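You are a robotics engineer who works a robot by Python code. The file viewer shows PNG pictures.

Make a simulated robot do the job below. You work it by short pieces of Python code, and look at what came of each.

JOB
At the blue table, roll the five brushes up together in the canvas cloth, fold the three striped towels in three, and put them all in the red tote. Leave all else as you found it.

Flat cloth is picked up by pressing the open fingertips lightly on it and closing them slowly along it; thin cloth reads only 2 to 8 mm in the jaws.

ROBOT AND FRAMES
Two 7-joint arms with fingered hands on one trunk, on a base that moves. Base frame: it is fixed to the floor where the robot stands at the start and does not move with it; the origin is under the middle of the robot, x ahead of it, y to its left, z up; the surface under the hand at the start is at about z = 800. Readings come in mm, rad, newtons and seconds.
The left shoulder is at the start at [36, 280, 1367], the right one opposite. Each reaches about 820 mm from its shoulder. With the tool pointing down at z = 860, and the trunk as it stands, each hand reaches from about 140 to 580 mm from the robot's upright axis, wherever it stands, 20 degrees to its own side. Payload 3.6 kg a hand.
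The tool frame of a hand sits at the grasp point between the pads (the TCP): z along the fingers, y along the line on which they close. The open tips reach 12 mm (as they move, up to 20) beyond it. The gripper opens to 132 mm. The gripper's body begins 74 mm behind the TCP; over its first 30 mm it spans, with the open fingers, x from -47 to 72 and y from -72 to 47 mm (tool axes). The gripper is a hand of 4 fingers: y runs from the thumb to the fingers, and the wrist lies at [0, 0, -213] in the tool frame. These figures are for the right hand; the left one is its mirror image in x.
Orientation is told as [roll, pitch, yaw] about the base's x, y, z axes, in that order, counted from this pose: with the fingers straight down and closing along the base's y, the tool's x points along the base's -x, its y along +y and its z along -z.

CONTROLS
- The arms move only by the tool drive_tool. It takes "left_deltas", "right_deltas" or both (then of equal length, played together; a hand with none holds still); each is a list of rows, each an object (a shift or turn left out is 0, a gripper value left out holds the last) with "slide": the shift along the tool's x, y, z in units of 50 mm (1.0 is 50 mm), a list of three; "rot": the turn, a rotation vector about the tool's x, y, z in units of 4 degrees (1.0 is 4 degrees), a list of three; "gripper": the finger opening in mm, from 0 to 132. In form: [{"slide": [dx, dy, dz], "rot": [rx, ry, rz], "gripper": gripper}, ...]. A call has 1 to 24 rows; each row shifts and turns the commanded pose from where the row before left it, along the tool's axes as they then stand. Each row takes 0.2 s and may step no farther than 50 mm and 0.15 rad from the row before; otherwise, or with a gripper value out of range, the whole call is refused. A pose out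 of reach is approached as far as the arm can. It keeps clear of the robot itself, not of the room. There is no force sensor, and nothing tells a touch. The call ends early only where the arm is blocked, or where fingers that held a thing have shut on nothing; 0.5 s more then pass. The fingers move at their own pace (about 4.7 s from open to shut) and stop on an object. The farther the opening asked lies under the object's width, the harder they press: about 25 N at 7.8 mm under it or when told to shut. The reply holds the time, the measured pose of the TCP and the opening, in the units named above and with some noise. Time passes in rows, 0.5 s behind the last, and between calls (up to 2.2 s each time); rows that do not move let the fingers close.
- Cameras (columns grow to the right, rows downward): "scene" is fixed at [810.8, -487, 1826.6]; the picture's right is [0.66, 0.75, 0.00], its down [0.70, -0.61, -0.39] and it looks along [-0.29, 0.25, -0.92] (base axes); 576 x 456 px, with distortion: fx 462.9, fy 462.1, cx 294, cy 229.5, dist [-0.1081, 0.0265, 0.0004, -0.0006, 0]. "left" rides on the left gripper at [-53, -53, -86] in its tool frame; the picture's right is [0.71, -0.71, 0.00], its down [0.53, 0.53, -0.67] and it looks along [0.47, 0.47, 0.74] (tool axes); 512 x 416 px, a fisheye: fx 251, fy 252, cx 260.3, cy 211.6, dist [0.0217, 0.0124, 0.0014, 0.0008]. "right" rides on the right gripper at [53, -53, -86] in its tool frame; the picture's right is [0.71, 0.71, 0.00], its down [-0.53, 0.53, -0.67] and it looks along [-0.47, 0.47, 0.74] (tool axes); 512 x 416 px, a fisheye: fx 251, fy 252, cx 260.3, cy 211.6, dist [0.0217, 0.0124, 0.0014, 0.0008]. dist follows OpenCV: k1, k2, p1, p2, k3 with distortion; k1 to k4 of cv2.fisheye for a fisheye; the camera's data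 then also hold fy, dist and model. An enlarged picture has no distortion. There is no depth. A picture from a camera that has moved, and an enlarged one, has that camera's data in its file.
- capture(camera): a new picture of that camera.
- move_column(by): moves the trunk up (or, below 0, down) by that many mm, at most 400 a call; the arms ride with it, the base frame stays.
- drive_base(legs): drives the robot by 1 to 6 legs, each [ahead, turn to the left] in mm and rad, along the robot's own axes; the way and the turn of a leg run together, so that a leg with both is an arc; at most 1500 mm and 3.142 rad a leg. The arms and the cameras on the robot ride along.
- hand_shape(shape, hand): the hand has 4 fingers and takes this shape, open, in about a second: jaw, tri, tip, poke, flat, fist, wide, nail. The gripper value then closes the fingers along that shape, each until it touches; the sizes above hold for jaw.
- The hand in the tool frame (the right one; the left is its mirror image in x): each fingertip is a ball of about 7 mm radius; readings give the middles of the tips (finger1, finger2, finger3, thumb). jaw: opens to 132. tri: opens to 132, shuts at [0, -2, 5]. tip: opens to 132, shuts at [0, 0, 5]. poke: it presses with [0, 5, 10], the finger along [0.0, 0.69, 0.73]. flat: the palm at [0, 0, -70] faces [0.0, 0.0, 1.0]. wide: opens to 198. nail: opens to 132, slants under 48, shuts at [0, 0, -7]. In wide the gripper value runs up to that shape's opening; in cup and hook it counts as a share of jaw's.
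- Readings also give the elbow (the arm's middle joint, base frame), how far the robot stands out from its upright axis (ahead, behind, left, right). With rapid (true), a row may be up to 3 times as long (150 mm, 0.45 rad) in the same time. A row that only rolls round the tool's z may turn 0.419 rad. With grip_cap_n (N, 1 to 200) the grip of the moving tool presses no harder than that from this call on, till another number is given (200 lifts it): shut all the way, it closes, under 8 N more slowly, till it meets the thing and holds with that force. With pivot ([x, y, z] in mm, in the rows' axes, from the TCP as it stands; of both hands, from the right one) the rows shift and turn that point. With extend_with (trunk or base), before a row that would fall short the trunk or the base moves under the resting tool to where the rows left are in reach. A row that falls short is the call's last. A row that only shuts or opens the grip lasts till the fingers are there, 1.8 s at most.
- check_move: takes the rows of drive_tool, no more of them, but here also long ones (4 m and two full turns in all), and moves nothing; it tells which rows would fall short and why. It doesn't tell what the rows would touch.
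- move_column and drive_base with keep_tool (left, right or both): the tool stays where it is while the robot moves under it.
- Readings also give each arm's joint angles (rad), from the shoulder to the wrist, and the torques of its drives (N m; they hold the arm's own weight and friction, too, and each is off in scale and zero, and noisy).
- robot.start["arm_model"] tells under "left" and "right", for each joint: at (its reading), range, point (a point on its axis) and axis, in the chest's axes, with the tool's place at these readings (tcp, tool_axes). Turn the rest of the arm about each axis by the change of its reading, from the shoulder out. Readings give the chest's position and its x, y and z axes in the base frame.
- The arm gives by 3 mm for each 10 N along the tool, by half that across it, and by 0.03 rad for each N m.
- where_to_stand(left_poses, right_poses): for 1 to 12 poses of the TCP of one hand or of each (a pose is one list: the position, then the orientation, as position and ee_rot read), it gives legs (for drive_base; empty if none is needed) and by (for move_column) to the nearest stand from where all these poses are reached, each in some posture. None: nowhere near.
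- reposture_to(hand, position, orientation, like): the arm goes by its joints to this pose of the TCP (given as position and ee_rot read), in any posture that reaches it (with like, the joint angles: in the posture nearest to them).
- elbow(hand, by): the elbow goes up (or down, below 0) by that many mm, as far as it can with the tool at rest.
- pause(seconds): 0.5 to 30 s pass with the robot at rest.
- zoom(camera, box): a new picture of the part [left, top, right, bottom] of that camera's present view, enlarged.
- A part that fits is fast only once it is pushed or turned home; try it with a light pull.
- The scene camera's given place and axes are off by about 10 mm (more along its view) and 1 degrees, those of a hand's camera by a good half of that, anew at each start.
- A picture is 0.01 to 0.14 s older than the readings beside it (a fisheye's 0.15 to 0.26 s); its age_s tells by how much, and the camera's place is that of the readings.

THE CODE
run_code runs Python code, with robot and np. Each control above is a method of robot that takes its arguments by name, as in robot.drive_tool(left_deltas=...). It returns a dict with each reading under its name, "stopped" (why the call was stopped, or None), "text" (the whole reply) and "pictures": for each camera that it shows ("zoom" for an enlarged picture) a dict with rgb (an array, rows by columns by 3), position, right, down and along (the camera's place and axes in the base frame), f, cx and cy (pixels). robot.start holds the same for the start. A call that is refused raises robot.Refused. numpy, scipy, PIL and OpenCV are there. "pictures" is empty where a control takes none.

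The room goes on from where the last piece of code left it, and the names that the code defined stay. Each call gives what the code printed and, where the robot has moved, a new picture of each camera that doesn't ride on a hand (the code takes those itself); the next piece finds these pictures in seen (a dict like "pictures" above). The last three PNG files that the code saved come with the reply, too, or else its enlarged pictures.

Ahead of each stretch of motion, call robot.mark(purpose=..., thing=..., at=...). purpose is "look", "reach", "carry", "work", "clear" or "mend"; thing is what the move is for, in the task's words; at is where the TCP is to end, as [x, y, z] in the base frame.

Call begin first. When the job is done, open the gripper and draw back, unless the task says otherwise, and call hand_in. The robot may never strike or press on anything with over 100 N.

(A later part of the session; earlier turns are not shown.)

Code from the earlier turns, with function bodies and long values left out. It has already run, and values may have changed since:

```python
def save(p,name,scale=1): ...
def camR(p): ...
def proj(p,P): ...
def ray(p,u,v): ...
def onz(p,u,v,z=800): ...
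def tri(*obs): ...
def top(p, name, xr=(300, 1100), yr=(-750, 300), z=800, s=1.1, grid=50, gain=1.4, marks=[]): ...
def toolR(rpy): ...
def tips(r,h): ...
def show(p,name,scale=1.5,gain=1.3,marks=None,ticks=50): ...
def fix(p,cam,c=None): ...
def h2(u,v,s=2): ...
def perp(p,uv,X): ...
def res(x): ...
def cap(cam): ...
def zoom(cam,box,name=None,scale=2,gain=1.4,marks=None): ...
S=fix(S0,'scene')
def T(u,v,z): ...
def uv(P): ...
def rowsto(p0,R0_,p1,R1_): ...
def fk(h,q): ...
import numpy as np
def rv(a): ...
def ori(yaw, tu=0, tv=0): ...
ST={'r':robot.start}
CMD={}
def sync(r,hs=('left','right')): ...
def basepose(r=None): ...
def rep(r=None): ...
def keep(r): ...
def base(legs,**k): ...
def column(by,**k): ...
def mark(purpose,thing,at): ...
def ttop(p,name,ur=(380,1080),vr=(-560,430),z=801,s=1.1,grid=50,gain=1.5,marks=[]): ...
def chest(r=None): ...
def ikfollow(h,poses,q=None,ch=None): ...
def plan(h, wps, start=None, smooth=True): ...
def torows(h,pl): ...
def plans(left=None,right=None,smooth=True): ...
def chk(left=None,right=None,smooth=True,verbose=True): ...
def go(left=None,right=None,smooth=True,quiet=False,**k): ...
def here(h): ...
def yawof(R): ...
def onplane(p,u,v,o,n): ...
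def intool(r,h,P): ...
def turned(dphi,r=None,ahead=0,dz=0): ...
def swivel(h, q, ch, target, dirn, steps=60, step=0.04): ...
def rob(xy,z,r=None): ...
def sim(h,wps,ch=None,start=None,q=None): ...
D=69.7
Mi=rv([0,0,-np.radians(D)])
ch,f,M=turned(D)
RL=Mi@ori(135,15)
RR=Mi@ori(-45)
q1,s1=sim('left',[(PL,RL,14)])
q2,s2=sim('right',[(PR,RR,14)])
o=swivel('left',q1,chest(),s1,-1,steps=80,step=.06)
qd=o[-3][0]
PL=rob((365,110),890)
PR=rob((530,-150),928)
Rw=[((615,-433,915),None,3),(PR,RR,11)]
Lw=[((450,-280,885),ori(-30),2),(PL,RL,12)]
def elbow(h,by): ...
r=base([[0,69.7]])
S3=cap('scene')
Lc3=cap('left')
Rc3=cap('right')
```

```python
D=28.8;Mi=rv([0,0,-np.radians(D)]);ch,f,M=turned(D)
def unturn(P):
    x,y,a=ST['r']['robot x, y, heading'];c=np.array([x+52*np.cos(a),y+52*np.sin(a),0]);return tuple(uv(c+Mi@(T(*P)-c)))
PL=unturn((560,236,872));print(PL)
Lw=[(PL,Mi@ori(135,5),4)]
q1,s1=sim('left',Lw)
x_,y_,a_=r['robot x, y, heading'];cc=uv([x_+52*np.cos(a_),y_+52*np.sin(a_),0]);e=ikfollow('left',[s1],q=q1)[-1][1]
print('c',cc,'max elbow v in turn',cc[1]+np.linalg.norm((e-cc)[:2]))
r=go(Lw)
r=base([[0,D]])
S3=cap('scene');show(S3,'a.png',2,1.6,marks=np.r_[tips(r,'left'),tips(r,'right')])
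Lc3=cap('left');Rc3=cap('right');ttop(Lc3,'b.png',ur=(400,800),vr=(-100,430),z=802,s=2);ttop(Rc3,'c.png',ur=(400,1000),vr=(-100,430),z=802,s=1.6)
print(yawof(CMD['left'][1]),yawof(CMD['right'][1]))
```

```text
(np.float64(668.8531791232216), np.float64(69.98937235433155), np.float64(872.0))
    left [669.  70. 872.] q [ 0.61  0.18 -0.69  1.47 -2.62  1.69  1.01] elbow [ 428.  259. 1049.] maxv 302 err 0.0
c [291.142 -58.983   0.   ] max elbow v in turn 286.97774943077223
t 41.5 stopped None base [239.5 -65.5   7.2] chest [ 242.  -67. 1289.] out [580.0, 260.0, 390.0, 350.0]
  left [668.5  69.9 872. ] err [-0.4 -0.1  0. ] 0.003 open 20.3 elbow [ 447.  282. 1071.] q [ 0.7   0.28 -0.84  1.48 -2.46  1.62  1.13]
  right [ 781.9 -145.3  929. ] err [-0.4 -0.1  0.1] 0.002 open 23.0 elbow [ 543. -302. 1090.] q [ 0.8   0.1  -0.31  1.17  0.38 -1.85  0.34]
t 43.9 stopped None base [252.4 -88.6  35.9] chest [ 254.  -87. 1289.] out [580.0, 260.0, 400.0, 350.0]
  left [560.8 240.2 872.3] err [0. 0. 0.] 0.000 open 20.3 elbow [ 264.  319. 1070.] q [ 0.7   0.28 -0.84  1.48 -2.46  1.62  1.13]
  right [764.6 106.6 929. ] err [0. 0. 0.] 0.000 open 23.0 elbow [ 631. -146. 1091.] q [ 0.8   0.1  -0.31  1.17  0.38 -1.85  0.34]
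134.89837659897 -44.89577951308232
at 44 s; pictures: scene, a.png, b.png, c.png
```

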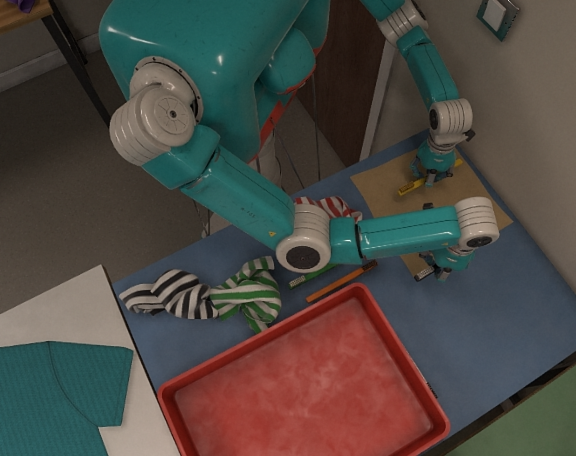

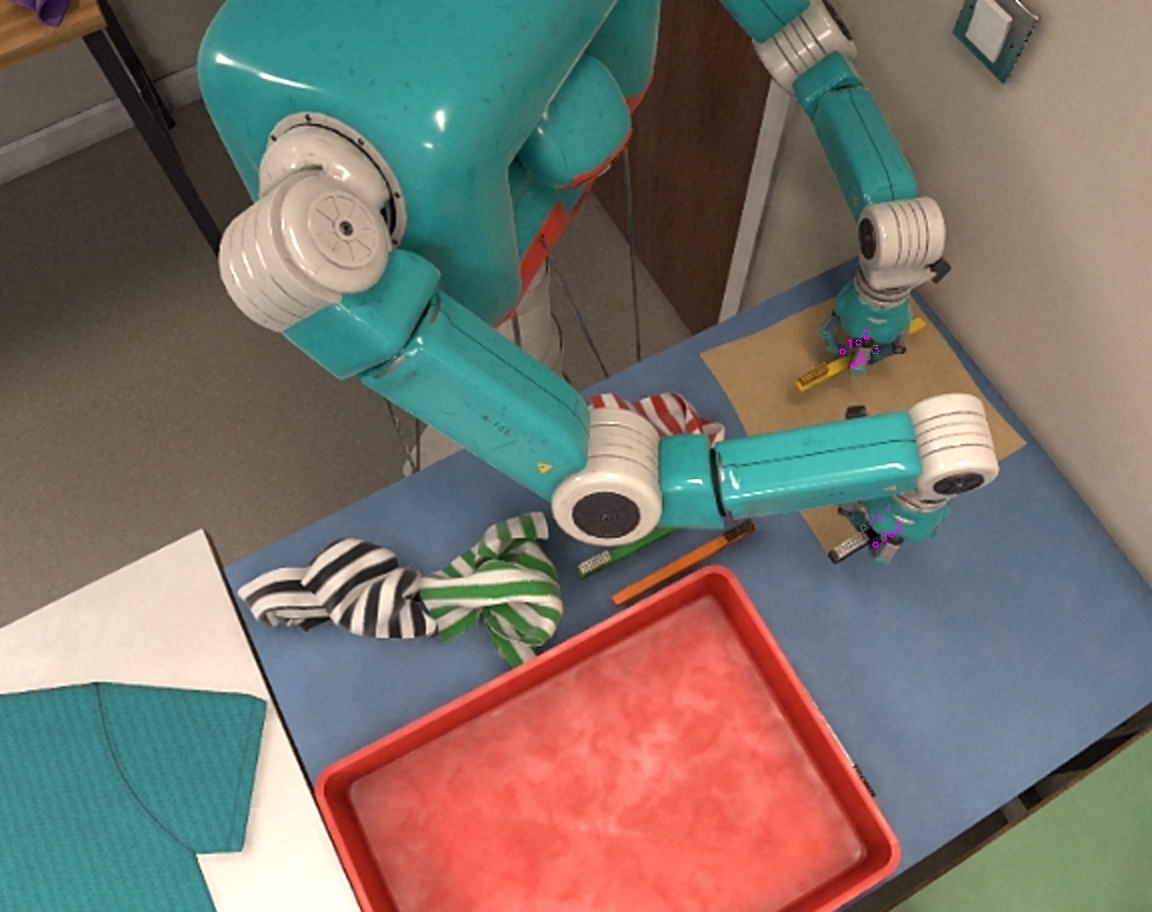

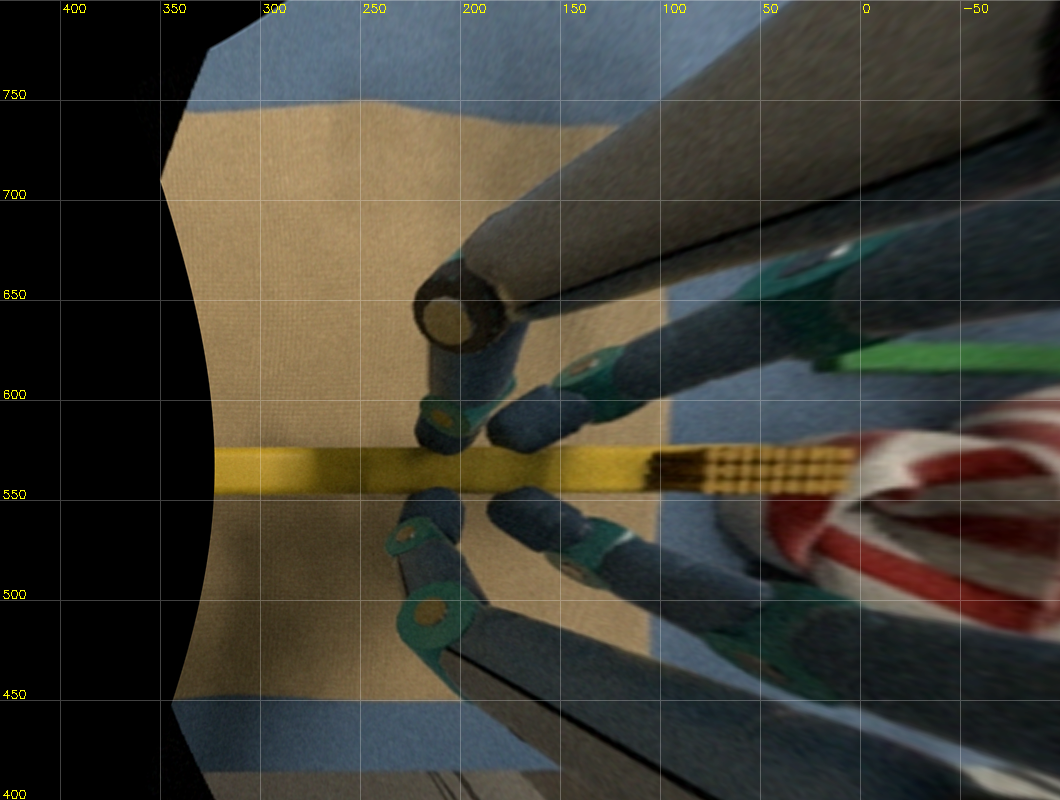

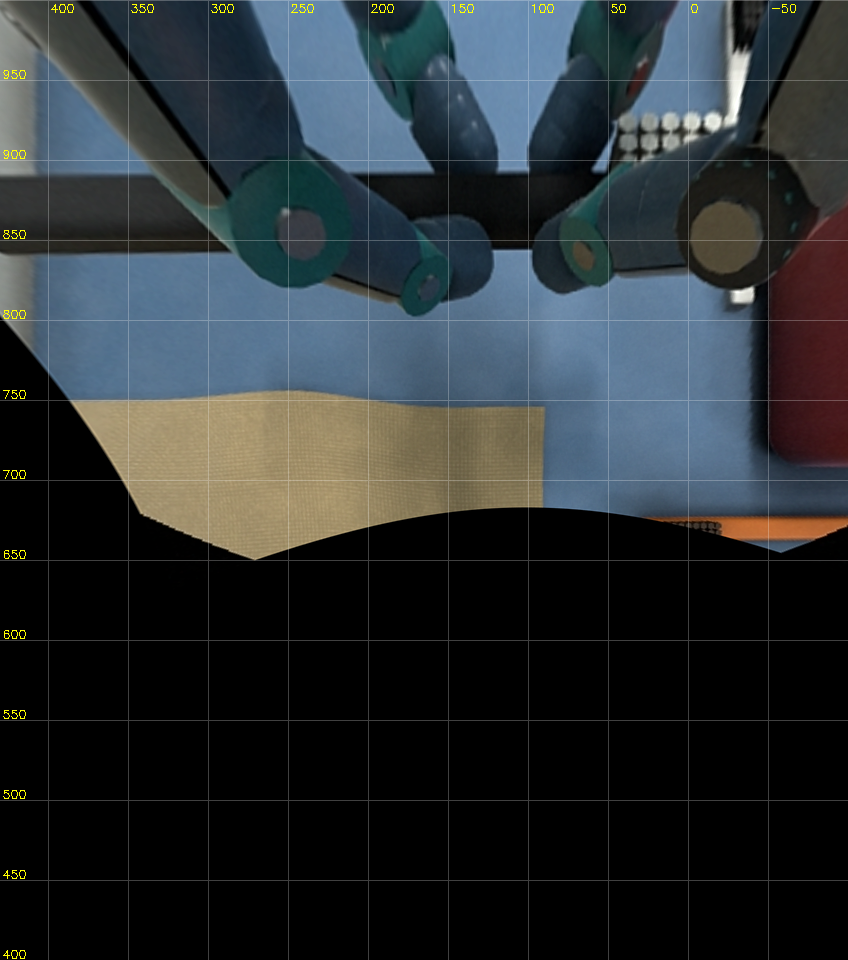

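```python
Lw=[((559,240,835),ori(135),3)]
sim('left',Lw)
r=go(Lw)
Lc3=cap('left');ttop(Lc3,'b.png',ur=(400,800),vr=(50,430),z=802,s=2);
```

```text
left [559 240 835] q [ 0.72  0.22 -0.88  1.29 -2.46  1.57  1.07] elbow [ 278.  304. 1070.] maxv 314 err 0.0
t 45.0 stopped None base [252.3 -88.5  35.8] chest [ 255.  -86. 1289.] out [580.0, 260.0, 380.0, 350.0]
  left [558.4 240.  835.4] err [-0.6  0.   0.4] 0.003 open 20.5 elbow [ 277.  306. 1070.] q [ 0.72  0.23 -0.88  1.31 -2.45  1.58  1.08]
  right [764.9 106.2 928.9] err [ 0.4 -0.3 -0.1] 0.002 open 23.0 elbow [ 631. -146. 1091.] q [ 0.8   0.1  -0.31  1.17  0.38 -1.85  0.34]
at 45 s; pictures: scene, b.png
```

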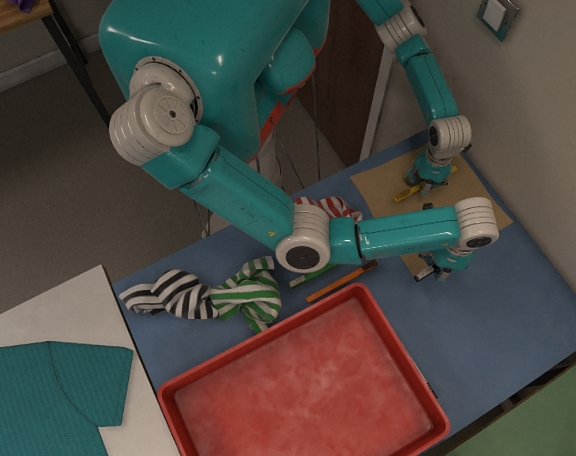

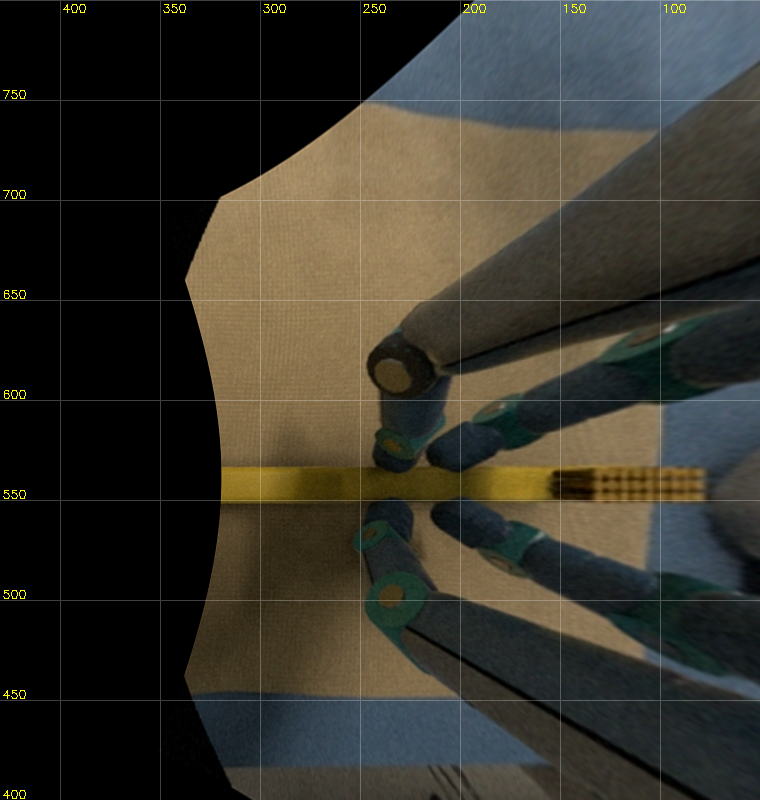

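```python
ttop(S,'a.png',ur=(400,800),vr=(50,430),z=802,s=2);ttop(Lc3,'b.png',ur=(400,800),vr=(50,430),z=798,s=2);
zoom('scene',[380,130,500,230],'c.png',marks=tips(r,'left'));
```

```text
at 45 s; pictures: a.png, b.png, c.png
```

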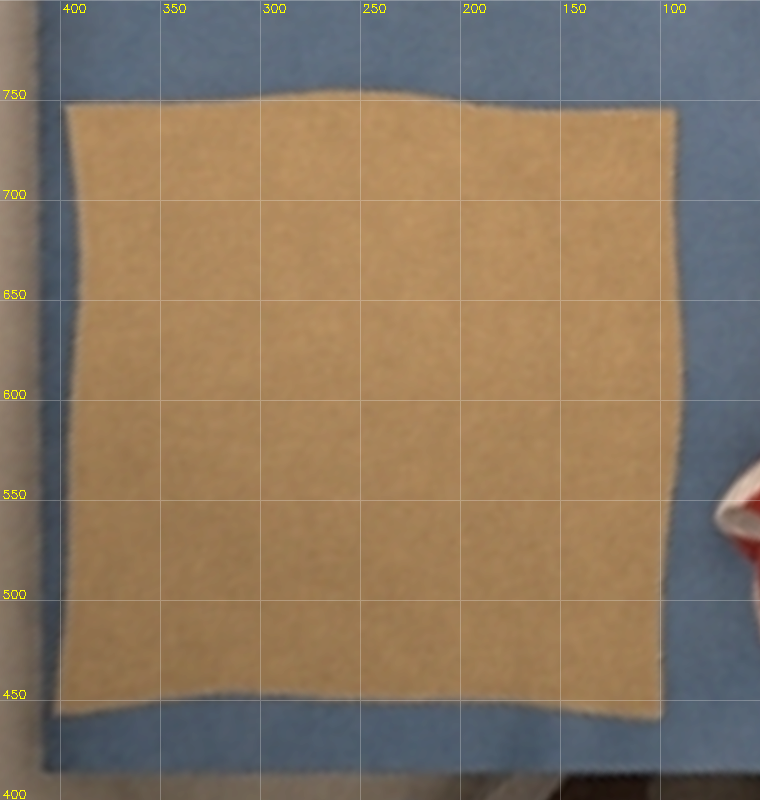

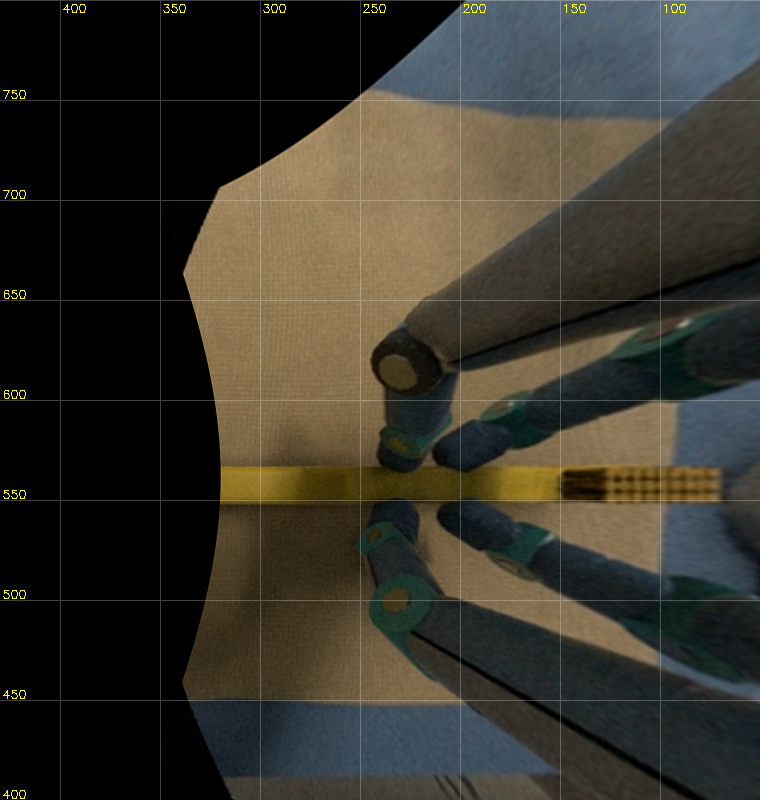

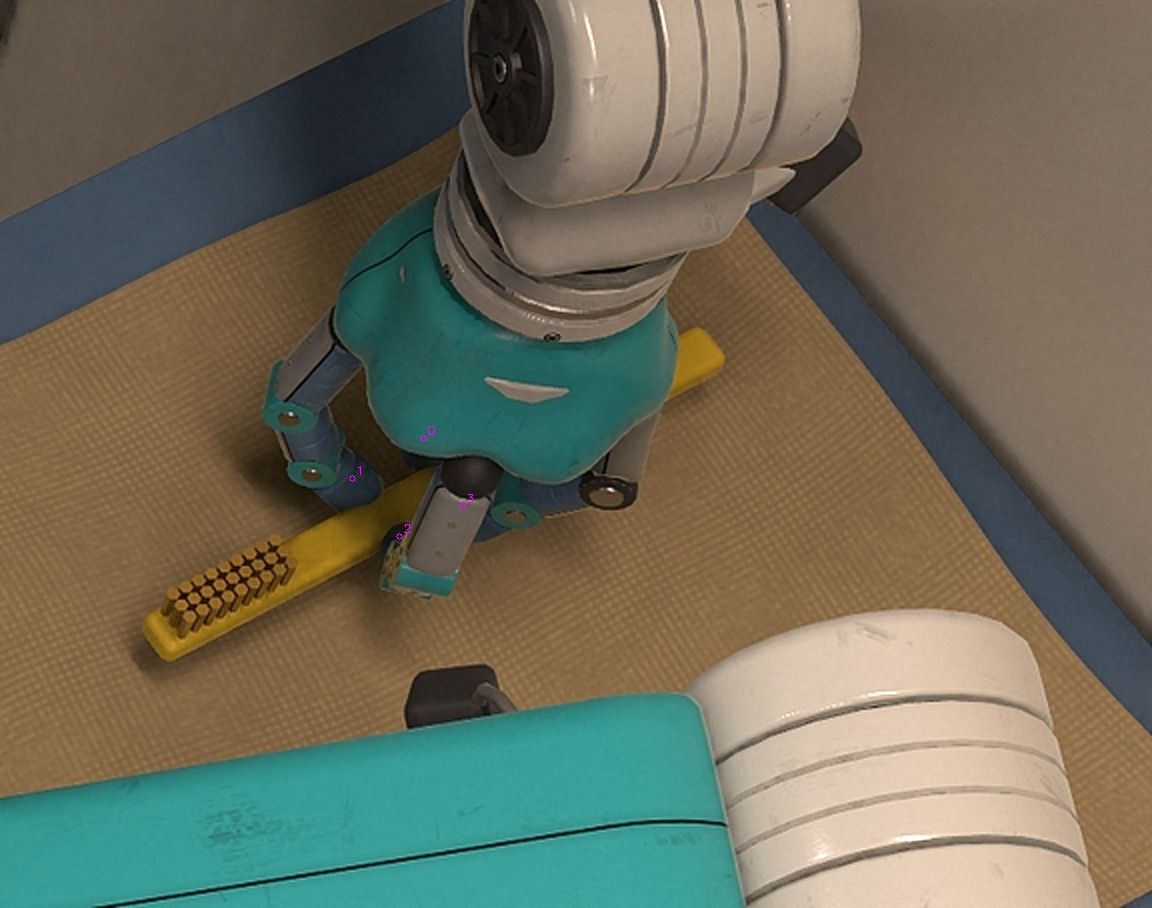

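```python
r=go([((560.5,237,818),None,2),((560.5,237,812.5),None,2)])
mark('clear','yellow brush',(560,237,850))
r=go([(None,None,1,34),((560,237,850),None,2)])
Lc3=cap('left');show(Lc3,'a.png',2,1.8)
def fkt(h,q,ch=None):
    cp,cR=ch or chest();x,Rx,P,A=fk(h,q);return uv(cR@x+cp),cR@Rx,uv(P@cR.T+cp)
q=np.array(r['left_joint angles'])
for qq in ([q[0],q[1],q[2],2.0,-2.3,.45,q[6]],[.75,.15,-.5,1.9,-2.3,.45,q[6]],[.5,.2,-.55,2.1,-2.3,.45,q[6]],[.9,.05,-.55,1.5,-2.3,.45,q[6]]):
    x,Rx,P=fkt('left',qq);print(np.round(qq,2),'tcp',np.round(x),'wrist',np.round(P[5]),'elbow',np.round(P[3]),'dir',uv(Rx[:,2]))
```

```text
t 46.3 stopped None base [252.4 -88.5  35.8] chest [ 255.  -86. 1289.] out [580.0, 260.0, 370.0, 340.0]
  left [560.8 237.  812.4] err [ 0.3  0.  -0.1] 0.004 open 20.9 elbow [ 280.  297. 1067.] q [ 0.71  0.2  -0.9   1.23 -2.47  1.51  1.06]
  right [764.4 106.8 928.9] err [-0.2  0.3 -0.1] 0.000 open 23.0 elbow [ 631. -146. 1091.] q [ 0.8   0.1  -0.31  1.17  0.38 -1.85  0.34]
t 48.0 stopped None base [252.4 -88.5  35.9] chest [ 255.  -87. 1289.] out [580.0, 260.0, 380.0, 350.0]
  left [560.1 236.9 850.6] err [ 0.1 -0.1  0.6] 0.005 open 32.9 elbow [ 279.  309. 1074.] q [ 0.73  0.24 -0.88  1.35 -2.44  1.61  1.11]
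  right [764.4 106.8 928.9] err [-0.2  0.3 -0.1] 0.000 open 23.0 elbow [ 631. -146. 1091.] q [ 0.8   0.1  -0.31  1.17  0.38 -1.85  0.34]
[ 0.73  0.24 -0.88  2.   -2.3   0.45  1.11] tcp [ 625.  -11. 1215.] wrist [ 476.  140. 1200.] elbow [ 279.  310. 1074.] dir [ 0.701 -0.71   0.07 ]
[ 0.75  0.15 -0.5   1.9  -2.3   0.45  1.11] tcp [ 684.  122. 1329.] wrist [ 507.  218. 1263.] elbow [ 297.  296. 1080.] dir [ 0.835 -0.454  0.312]
[ 0.5   0.2  -0.55  2.1  -2.3   0.45  1.11] tcp [ 625.  115. 1272.] wrist [ 447.  212. 1208.] elbow [ 229.  284. 1031.] dir [ 0.838 -0.456  0.299]
[ 0.9   0.05 -0.55  1.5  -2.3   0.45  1.11] tcp [ 783.  116. 1261.] wrist [ 591.  205. 1240.] elbow [ 341.  276. 1111.] dir [ 0.904 -0.417  0.1  ]
at 48 s; pictures: scene, a.png
```

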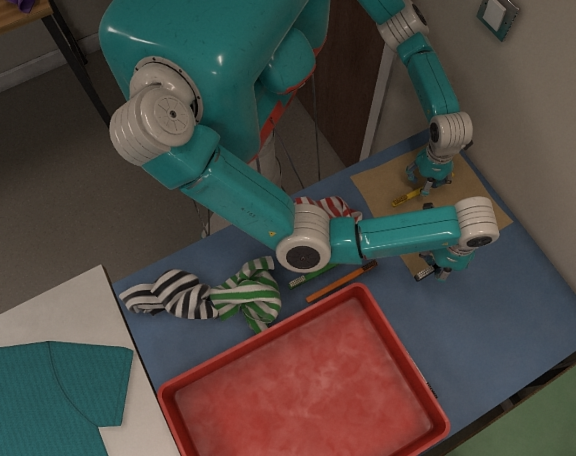

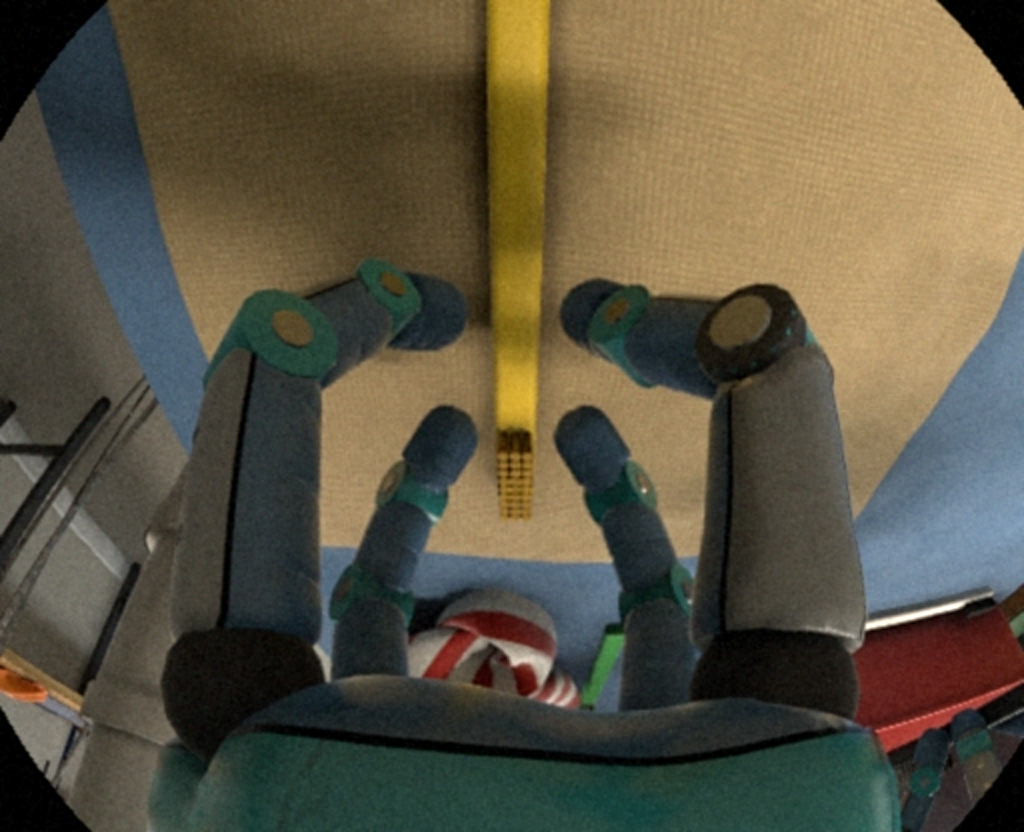

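```python
def segd(a,b,c,d):
    s=np.linspace(0,1,12)[:,None];A=a+(b-a)*s;B=c+(d-c)*s;return np.linalg.norm(A[:,None]-B[None],axis=-1).min()
def armd(ql,qr,ch=None):
    xl,_,Pl=fkt('left',ql,ch);xr,_,Pr=fkt('right',qr,ch)
    return min(segd(a,b,c,d) for a,b in ((Pl[3],Pl[5]),(Pl[5],xl)) for c,d in ((Pr[3],Pr[5]),(Pr[5],xr)))
qr=np.array(r['right_joint angles'])
def jpath(q0,q1):
    x0=fkt('left',q0)[0];x1=fkt('left',q1)[0]
    for s in np.linspace(0,1,9):
        qq=q0+(np.array(q1)-q0)*s;x,Rx,P=fkt('left',qq);d=(x1-x0)/np.linalg.norm(x1-x0);t_=np.clip((x-x0)@d,0,np.linalg.norm(x1-x0))
        print(round(s,2),'tcp',np.round(x),'wrist',np.round(P[5]),'elbow',np.round(P[3]),'off',round(np.linalg.norm(x-x0-d*t_)),'to right',round(armd(qq,qr)))
for q1 in ([.55,.2,-.15,2.1,0.0,-.7,0.0],[.45,.22,-.1,2.1,0.0,-1.1,0.0],[.3,.25,-.1,2.2,0.0,-1.0,0.0]):
    print(q1);jpath(q,q1)
```

```text
[0.55, 0.2, -0.15, 2.1, 0.0, -0.7, 0.0]
0.0 tcp [559. 237. 852.] wrist [ 558.  236. 1065.] elbow [ 279.  310. 1074.] off 0 to right 243
0.12 tcp [613. 148. 912.] wrist [ 554.  239. 1095.] elbow [ 275.  308. 1070.] off 113 to right 158
0.25 tcp [ 653.   95. 1018.] wrist [ 547.  245. 1125.] elbow [ 270.  307. 1067.] off 201 to right 111
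0.38 tcp [ 674.   92. 1144.] wrist [ 535.  254. 1154.] elbow [ 266.  306. 1063.] off 240 to right 74
0.5 tcp [ 674.  138. 1257.] wrist [ 520.  265. 1181.] elbow [ 261.  305. 1059.] off 224 to right 148
0.62 tcp [ 660.  215. 1333.] wrist [ 501.  278. 1206.] elbow [ 256.  304. 1055.] off 169 to right 241
0.75 tcp [ 643.  295. 1365.] wrist [ 479.  291. 1229.] elbow [ 251.  303. 1052.] off 98 to right 311
0.88 tcp [ 627.  356. 1360.] wrist [ 453.  303. 1249.] elbow [ 245.  302. 1048.] off 41 to right 351
1.0 tcp [ 615.  383. 1332.] wrist [ 424.  315. 1266.] elbow [ 239.  300. 1044.] off 0 to right 366
[0.45, 0.22, -0.1, 2.1, 0.0, -1.1, 0.0]
0.0 tcp [559. 237. 852.] wrist [ 558.  236. 1065.] elbow [ 279.  310. 1074.] off 0 to right 243
0.12 tcp [620. 148. 912.] wrist [ 552.  242. 1091.] elbow [ 271.  308. 1068.] off 122 to right 151
0.25 tcp [ 666.  105. 1025.] wrist [ 542.  251. 1117.] elbow [ 264.  307. 1062.] off 225 to right 97
0.38 tcp [ 689.  124. 1152.] wrist [ 529.  263. 1142.] elbow [ 256.  305. 1056.] off 275 to right 75
0.5 tcp [ 687.  196. 1254.] wrist [ 511.  278. 1165.] elbow [ 247.  303. 1050.] off 261 to right 161
0.62 tcp [ 668.  295. 1305.] wrist [ 490.  293. 1186.] elbow [ 238.  302. 1044.] off 198 to right 265
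0.75 tcp [ 641.  383. 1301.] wrist [ 466.  309. 1206.] elbow [ 229.  299. 1039.] off 126 to right 335
0.88 tcp [ 614.  437. 1260.] wrist [ 437.  324. 1222.] elbow [ 220.  297. 1034.] off 62 to right 374
1.0 tcp [ 587.  445. 1205.] wrist [ 406.  336. 1237.] elbow [ 210.  295. 1028.] off 0 to right 386
[0.3, 0.25, -0.1, 2.2, 0.0, -1.0, 0.0]
0.0 tcp [559. 237. 852.] wrist [ 558.  236. 1065.] elbow [ 279.  310. 1074.] off 0 to right 243
0.12 tcp [611. 147. 907.] wrist [ 547.  241. 1086.] elbow [ 266.  307. 1064.] off 118 to right 159
0.25 tcp [ 652.  102. 1013.] wrist [ 533.  250. 1108.] elbow [ 253.  305. 1054.] off 220 to right 112
0.38 tcp [ 671.  119. 1134.] wrist [ 514.  263. 1128.] elbow [ 240.  302. 1046.] off 273 to right 88
0.5 tcp [ 667.  190. 1232.] wrist [ 492.  278. 1148.] elbow [ 226.  299. 1037.] off 263 to right 155
0.62 tcp [ 645.  287. 1281.] wrist [ 467.  293. 1165.] elbow [ 211.  295. 1029.] off 204 to right 256
0.75 tcp [ 614.  375. 1279.] wrist [ 437.  308. 1181.] elbow [ 196.  291. 1022.] off 130 to right 335
0.88 tcp [ 582.  429. 1240.] wrist [ 405.  321. 1195.] elbow [ 181.  286. 1015.] off 63 to right 381
1.0 tcp [ 551.  440. 1187.] wrist [ 369.  331. 1208.] elbow [ 165.  281. 1009.] off 0 to right 398
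at 48 s; pictures: none, as the robot has not moved
```

```python
def jwps(h,q0,qs,ns):
    w=[];
    for q1,n in zip(qs,ns):
        for s in np.arange(1,n+1)/n:
            x,Rx,P=fkt(h,q0+(np.array(q1)-q0)*s);w.append((tuple(x),Rx,1))
        q0=np.array(q1)
    return w
qrs=[qr]+[ikfollow('right',[(a,b) for a,b,c in plan('right',[(P,ori(y),12)])])[-1][0] for P,y in (((590,210,860),-45),((640,120,880),-45),((575,190,860),125))]
for q1 in ([.62,.17,-.25,1.9,-2.4,.45,1.1],[.6,.15,-.3,1.8,-2.4,.5,1.1]):
    w=jwps('left',q,[q1],[14]);pl=plan('left',w,smooth=False);f_=ikfollow('left',[(a,b) for a,b,c in pl])
    for (qq,e,er),a in list(zip(f_,w))[1::2]: print(np.round(a[0]),np.round(qq,2),np.round(e),[round(armd(qq,b)) for b in qrs])
    chk(w,smooth=False)
```

```text
[611. 213. 890.] [ 0.72  0.23 -0.79  1.43 -2.43  1.45  1.11] [ 277.  308. 1071.] [191, 15, 98, 37]
[657. 199. 944.] [ 0.7   0.22 -0.7   1.51 -2.43  1.28  1.11] [ 275.  306. 1069.] [141, 19, 81, 41]
[ 693.  194. 1011.] [ 0.68  0.21 -0.61  1.59 -2.42  1.12  1.1 ] [ 273.  303. 1066.] [113, 31, 89, 54]
[ 715.  201. 1086.] [ 0.66  0.19 -0.51  1.66 -2.42  0.95  1.1 ] [ 271.  301. 1063.] [106, 72, 102, 88]
[ 720.  218. 1167.] [ 0.65  0.18 -0.42  1.74 -2.41  0.79  1.09] [ 269.  297. 1059.] [122, 122, 142, 133]
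[ 708.  243. 1247.] [ 0.63  0.16 -0.32  1.82 -2.4   0.63  1.08] [ 267.  294. 1056.] [180, 173, 202, 181]
[ 676.  274. 1323.] [ 0.61  0.15 -0.23  1.9  -2.38  0.47  1.06] [ 264.  291. 1053.] [260, 219, 262, 222]
left rows 14 max step 44.0 rot 0.145 model: q [ 0.61  0.15 -0.23  1.9  -2.38  0.47  1.06] elbow [ 264.  291. 1053.] max v 309 min z 1053 err 0.0
['every row is in reach']
[607. 214. 883.] [ 0.71  0.23 -0.8   1.41 -2.43  1.45  1.11] [ 277.  307. 1071.] [196, 11, 99, 36]
[650. 199. 928.] [ 0.69  0.21 -0.71  1.48 -2.42  1.29  1.11] [ 275.  304. 1067.] [146, 16, 80, 40]
[686. 193. 984.] [ 0.67  0.2  -0.63  1.54 -2.42  1.14  1.11] [ 272.  300. 1064.] [116, 23, 85, 47]
[ 711.  197. 1048.] [ 0.65  0.19 -0.54  1.61 -2.42  0.98  1.1 ] [ 270.  297. 1060.] [105, 49, 97, 69]
[ 724.  211. 1117.] [ 0.63  0.17 -0.46  1.67 -2.41  0.82  1.09] [ 267.  293. 1056.] [113, 89, 119, 104]
[ 723.  235. 1188.] [ 0.61  0.15 -0.37  1.74 -2.4   0.67  1.09] [ 265.  288. 1052.] [142, 132, 163, 144]
[ 706.  265. 1257.] [ 0.6   0.13 -0.29  1.8  -2.39  0.51  1.07] [ 262.  284. 1048.] [203, 174, 216, 182]
left rows 14 max step 38.8 rot 0.134 model: q [ 0.6   0.13 -0.29  1.8  -2.39  0.51  1.07] elbow [ 262.  284. 1048.] max v 308 min z 1048 err 0.0
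['every row is in reach']
at 48 s; pictures: scene
```

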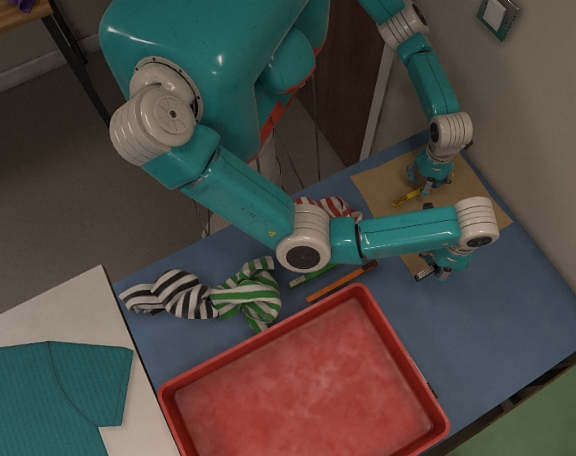

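```python
w=jwps('left',q,[[.62,.17,-.25,1.9,-2.4,.45,1.1]],[14])
w[-1]=w[-1][:3]+(44,)
pr_=plan('right',[((745,50,925),None,6),((715,70,915),None,4),((640,160,880),None,5),((591,211,845),ori(-45),5)])
Rw=[(tuple(uv(a)),b,1) for a,b,c in pr_]
fl=ikfollow('left',[(a,b) for a,b,c in plan('left',w,smooth=False)]);fr=ikfollow('right',[(a,b) for a,b,c in pr_])
print([round(armd(fl[min(i,13)][0],fr[i][0])) for i in range(20)])
chk(w,Rw,smooth=False)
mark('carry','black brush to the canvas (left hand makes room)',(590,211,816))
r=go(w,Rw,smooth=False)
Rc3=cap('right');show(Rc3,'a.png',2,1.4);ttop(Rc3,'b.png',ur=(480,700),vr=(100,380),z=811,s=3.5,grid=20);
```

```text
[229, 207, 187, 172, 161, 154, 149, 147, 146, 153, 171, 195, 221, 246, 239, 236, 233, 232, 231, 233]
left rows 20 max step 44.0 rot 0.145 model: q [ 0.61  0.15 -0.23  1.9  -2.38  0.47  1.06] elbow [ 264.  291. 1053.] max v 309 min z 1053 err 0.0
right rows 20 max step 28.6 rot 0.001 model: q [ 0.82 -0.28 -0.49  0.79  0.22 -1.54  0.6 ] elbow [ 533.  -70. 1094.] max v -70 min z 1047 err 0.1
['every row is in reach']
t 53.2 stopped None base [252.4 -88.5  35.9] chest [ 254.  -87. 1290.] out [590.0, 260.0, 350.0, 360.0]
  left [ 676.1  274.  1322.9] err [-0.1 -0.1  0.1] 0.004 open 42.3 elbow [ 266.  285. 1052.] q [ 0.61  0.13 -0.22  1.9  -2.37  0.48  1.02]
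  right [590.7 211.7 844.5] err [-0.3  0.7 -0.5] 0.003 open 23.0 elbow [ 571.  -73. 1112.] q [ 0.93 -0.15 -0.87  0.8   0.64 -1.47  0.78]
at 53 s; pictures: scene, a.png, b.png
```

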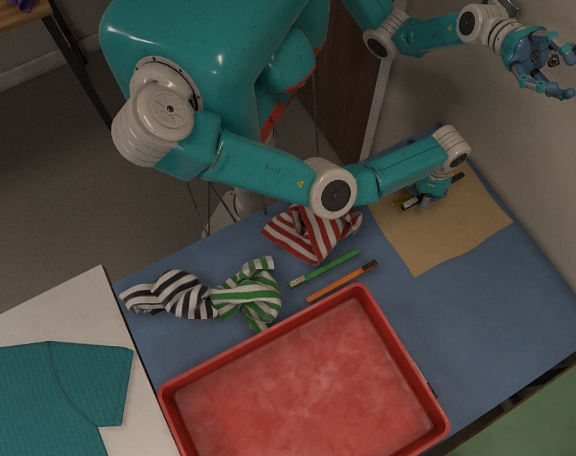

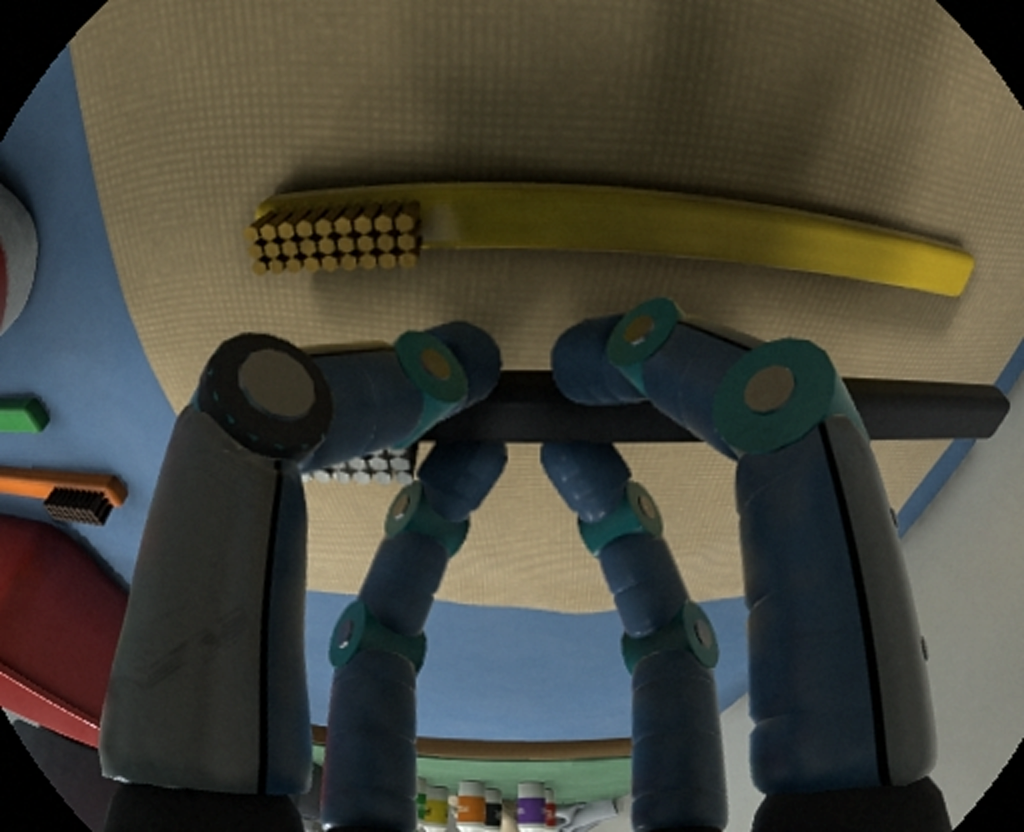

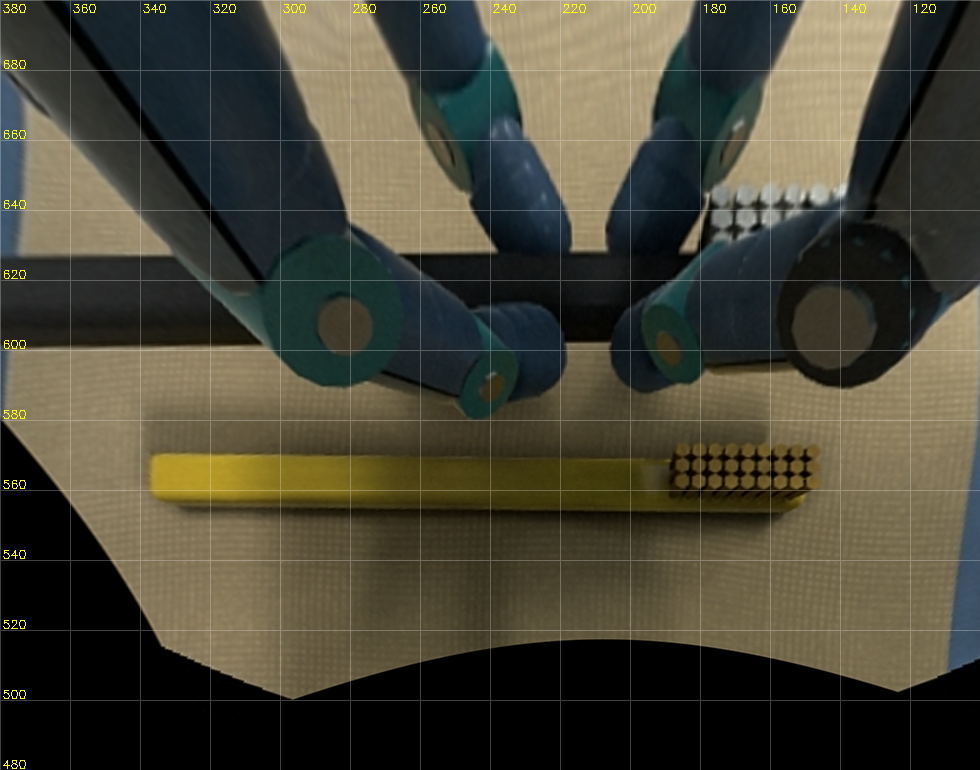

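```python
r=go(right=[((592,209,823),ori(-46),2),((592,209,816),None,2)])
mark('clear','black brush',(592,209,850))
r=go(right=[(None,None,1,30)],quiet=True)
r=go(right=[((592,209,848),None,2)],quiet=True)
Rc4=cap('right');ttop(Rc4,'b.png',ur=(480,700),vr=(100,380),z=811,s=3.5,grid=20)
mark('reach','orange brush',(670,-8,815))
r=go(right=[((610,170,865),None,2,42),((664,10,865),ori(-45),5),((669,-8,840),None,3)])
Rc3=cap('right');show(Rc3,'a.png',2,1.4);ttop(Rc3,'c.png',ur=(580,760),vr=(-180,80),z=811,s=3.5,grid=20,marks=list(uv(tips(r,'right'))));
```

```text
t 54.8 stopped None base [252.4 -88.5  35.9] chest [ 254.  -86. 1290.] out [590.0, 260.0, 350.0, 360.0]
  left [ 676.   274.1 1323. ] err [-0.3 -0.   0.2] 0.004 open 42.3 elbow [ 266.  285. 1052.] q [ 0.61  0.13 -0.22  1.9  -2.37  0.48  1.02]
  right [591.8 209.4 815.7] err [-0.2  0.4 -0.3] 0.006 open 23.0 elbow [ 573.  -66. 1124.] q [ 1.   -0.14 -1.08  0.67  0.86 -1.31  0.81]
t 59.6 stopped None base [252.4 -88.5  35.9] chest [ 254.  -87. 1289.] out [590.0, 260.0, 350.0, 490.0]
  left [ 675.7  274.4 1323.3] err [-0.5  0.3  0.5] 0.004 open 42.3 elbow [ 267.  286. 1052.] q [ 0.61  0.13 -0.22  1.91 -2.37  0.49  1.03]
  right [667.9  -9.1 840.3] err [-1.1 -1.1  0.3] 0.006 open 41.9 elbow [ 684. -296. 1091.] q [ 0.64  0.62 -1.04  1.72  0.86 -1.51  0.92]
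at 60 s; pictures: scene, b.png, a.png, c.png
```

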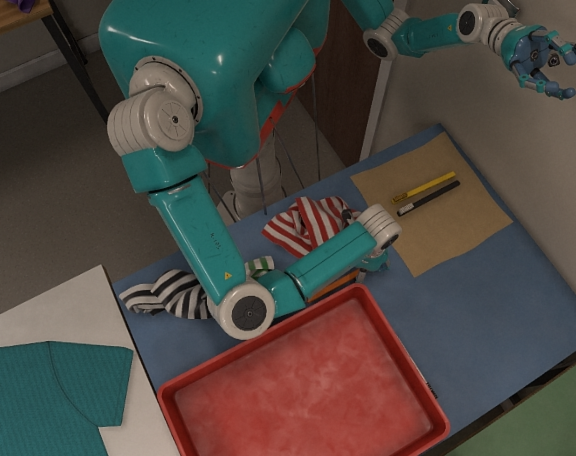

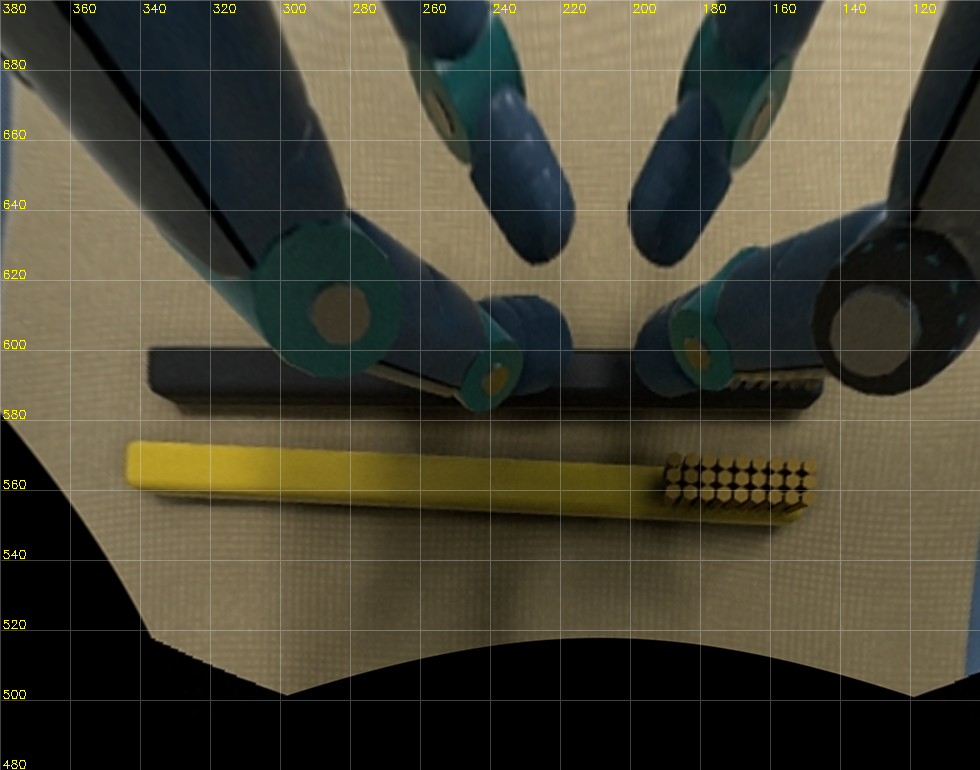

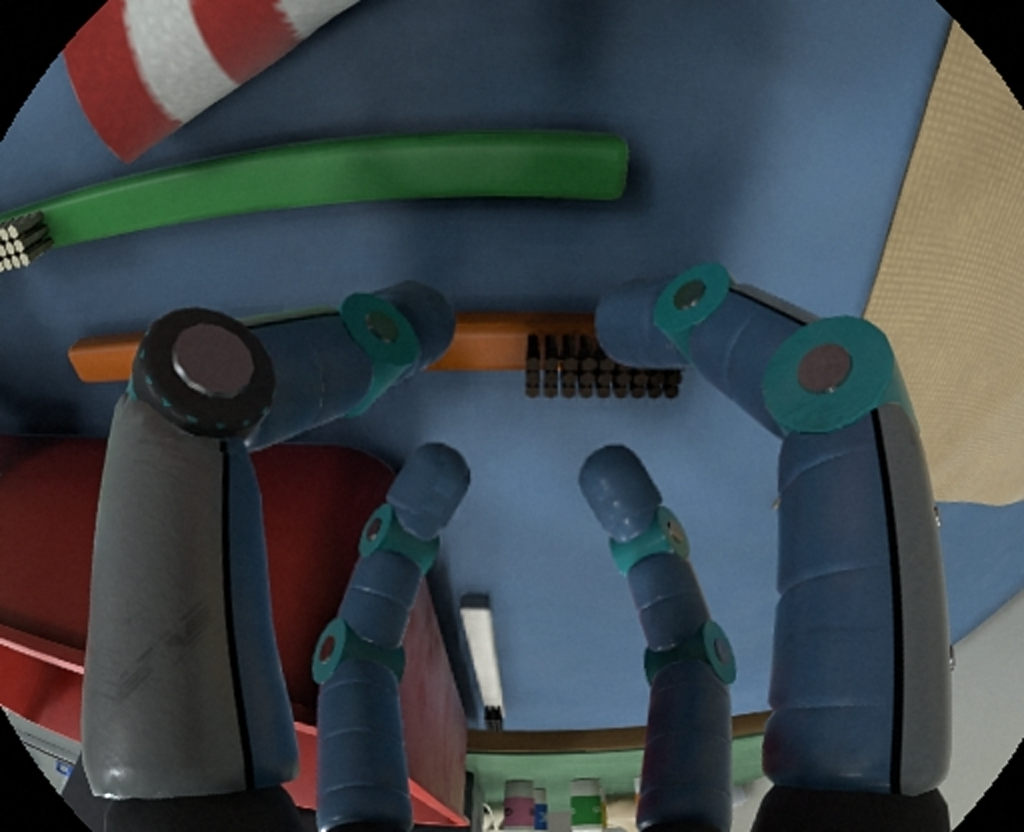

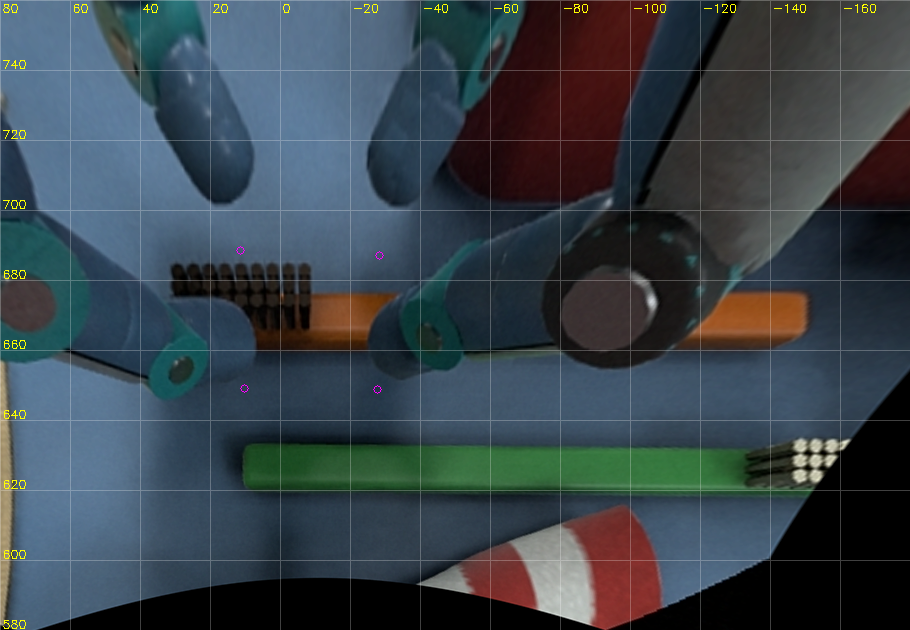

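```python
r=go(right=[((671,-9,820),None,2),((671,-9,813),None,2)])
r=go(right=[(None,None,1,0)])
print(r['right_fingertips'])
mark('carry','orange brush to the canvas',(578,195,824))
r=go(right=[((665,-3,850),None,2)])
Rc3=cap('right');show(Rc3,'a.png',1.5,1.4)
Rw=[((640,50,885),ori(15),4),((600,140,880),ori(90),4),((579,194,850),ori(134),4)]
chk(right=Rw)
```

```text
t 60.9 stopped None base [252.4 -88.5  35.9] chest [ 254.  -87. 1289.] out [590.0, 260.0, 350.0, 490.0]
  left [ 675.3  274.  1323.4] err [-1.  -0.1  0.6] 0.005 open 42.3 elbow [ 266.  286. 1052.] q [ 0.61  0.13 -0.22  1.9  -2.37  0.49  1.02]
  right [670.4  -9.9 815.2] err [-0.6 -0.9  2.2] 0.008 open 42.5 elbow [ 677. -294. 1084.] q [ 0.62  0.6  -1.06  1.65  0.83 -1.45  0.89]
t 62.6 stopped None base [252.4 -88.5  35.9] chest [ 254.  -87. 1289.] out [590.0, 260.0, 350.0, 490.0]
  left [ 675.7  274.1 1323.3] err [-0.6 -0.   0.5] 0.003 open 42.3 elbow [ 267.  286. 1052.] q [ 0.61  0.13 -0.22  1.91 -2.37  0.49  1.03]
  right [671.2 -10.5 813.9] err [ 0.2 -1.5  0.9] 0.007 open 23.0 elbow [ 677. -294. 1084.] q [ 0.62  0.6  -1.06  1.65  0.83 -1.45  0.89]
[[14.8, 0.0, 4.4], [-0.5, 16.1, 3.8], [-15.6, -0.7, 3.9], [0.5, -15.3, 4.1]]
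t 63.4 stopped None base [252.4 -88.5  35.9] chest [ 254.  -87. 1289.] out [590.0, 260.0, 350.0, 490.0]
  left [ 675.8  274.3 1323.2] err [-0.5  0.2  0.4] 0.005 open 42.3 elbow [ 267.  285. 1052.] q [ 0.61  0.13 -0.22  1.91 -2.37  0.49  1.03]
  right [665.   -4.2 850. ] err [ 0.  -1.2  0. ] 0.005 open 22.7 elbow [ 688. -291. 1096.] q [ 0.67  0.62 -1.05  1.74  0.88 -1.53  0.95]
right rows 12 max step 27.0 rot 0.327 model: q [ 1.19  0.04 -1.49  1.    1.26 -1.23 -2.05] elbow [ 628.  -72. 1166.] max v -72 min z 1108 err 0.0
['every row is in reach']
at 63 s; pictures: scene, a.png
```

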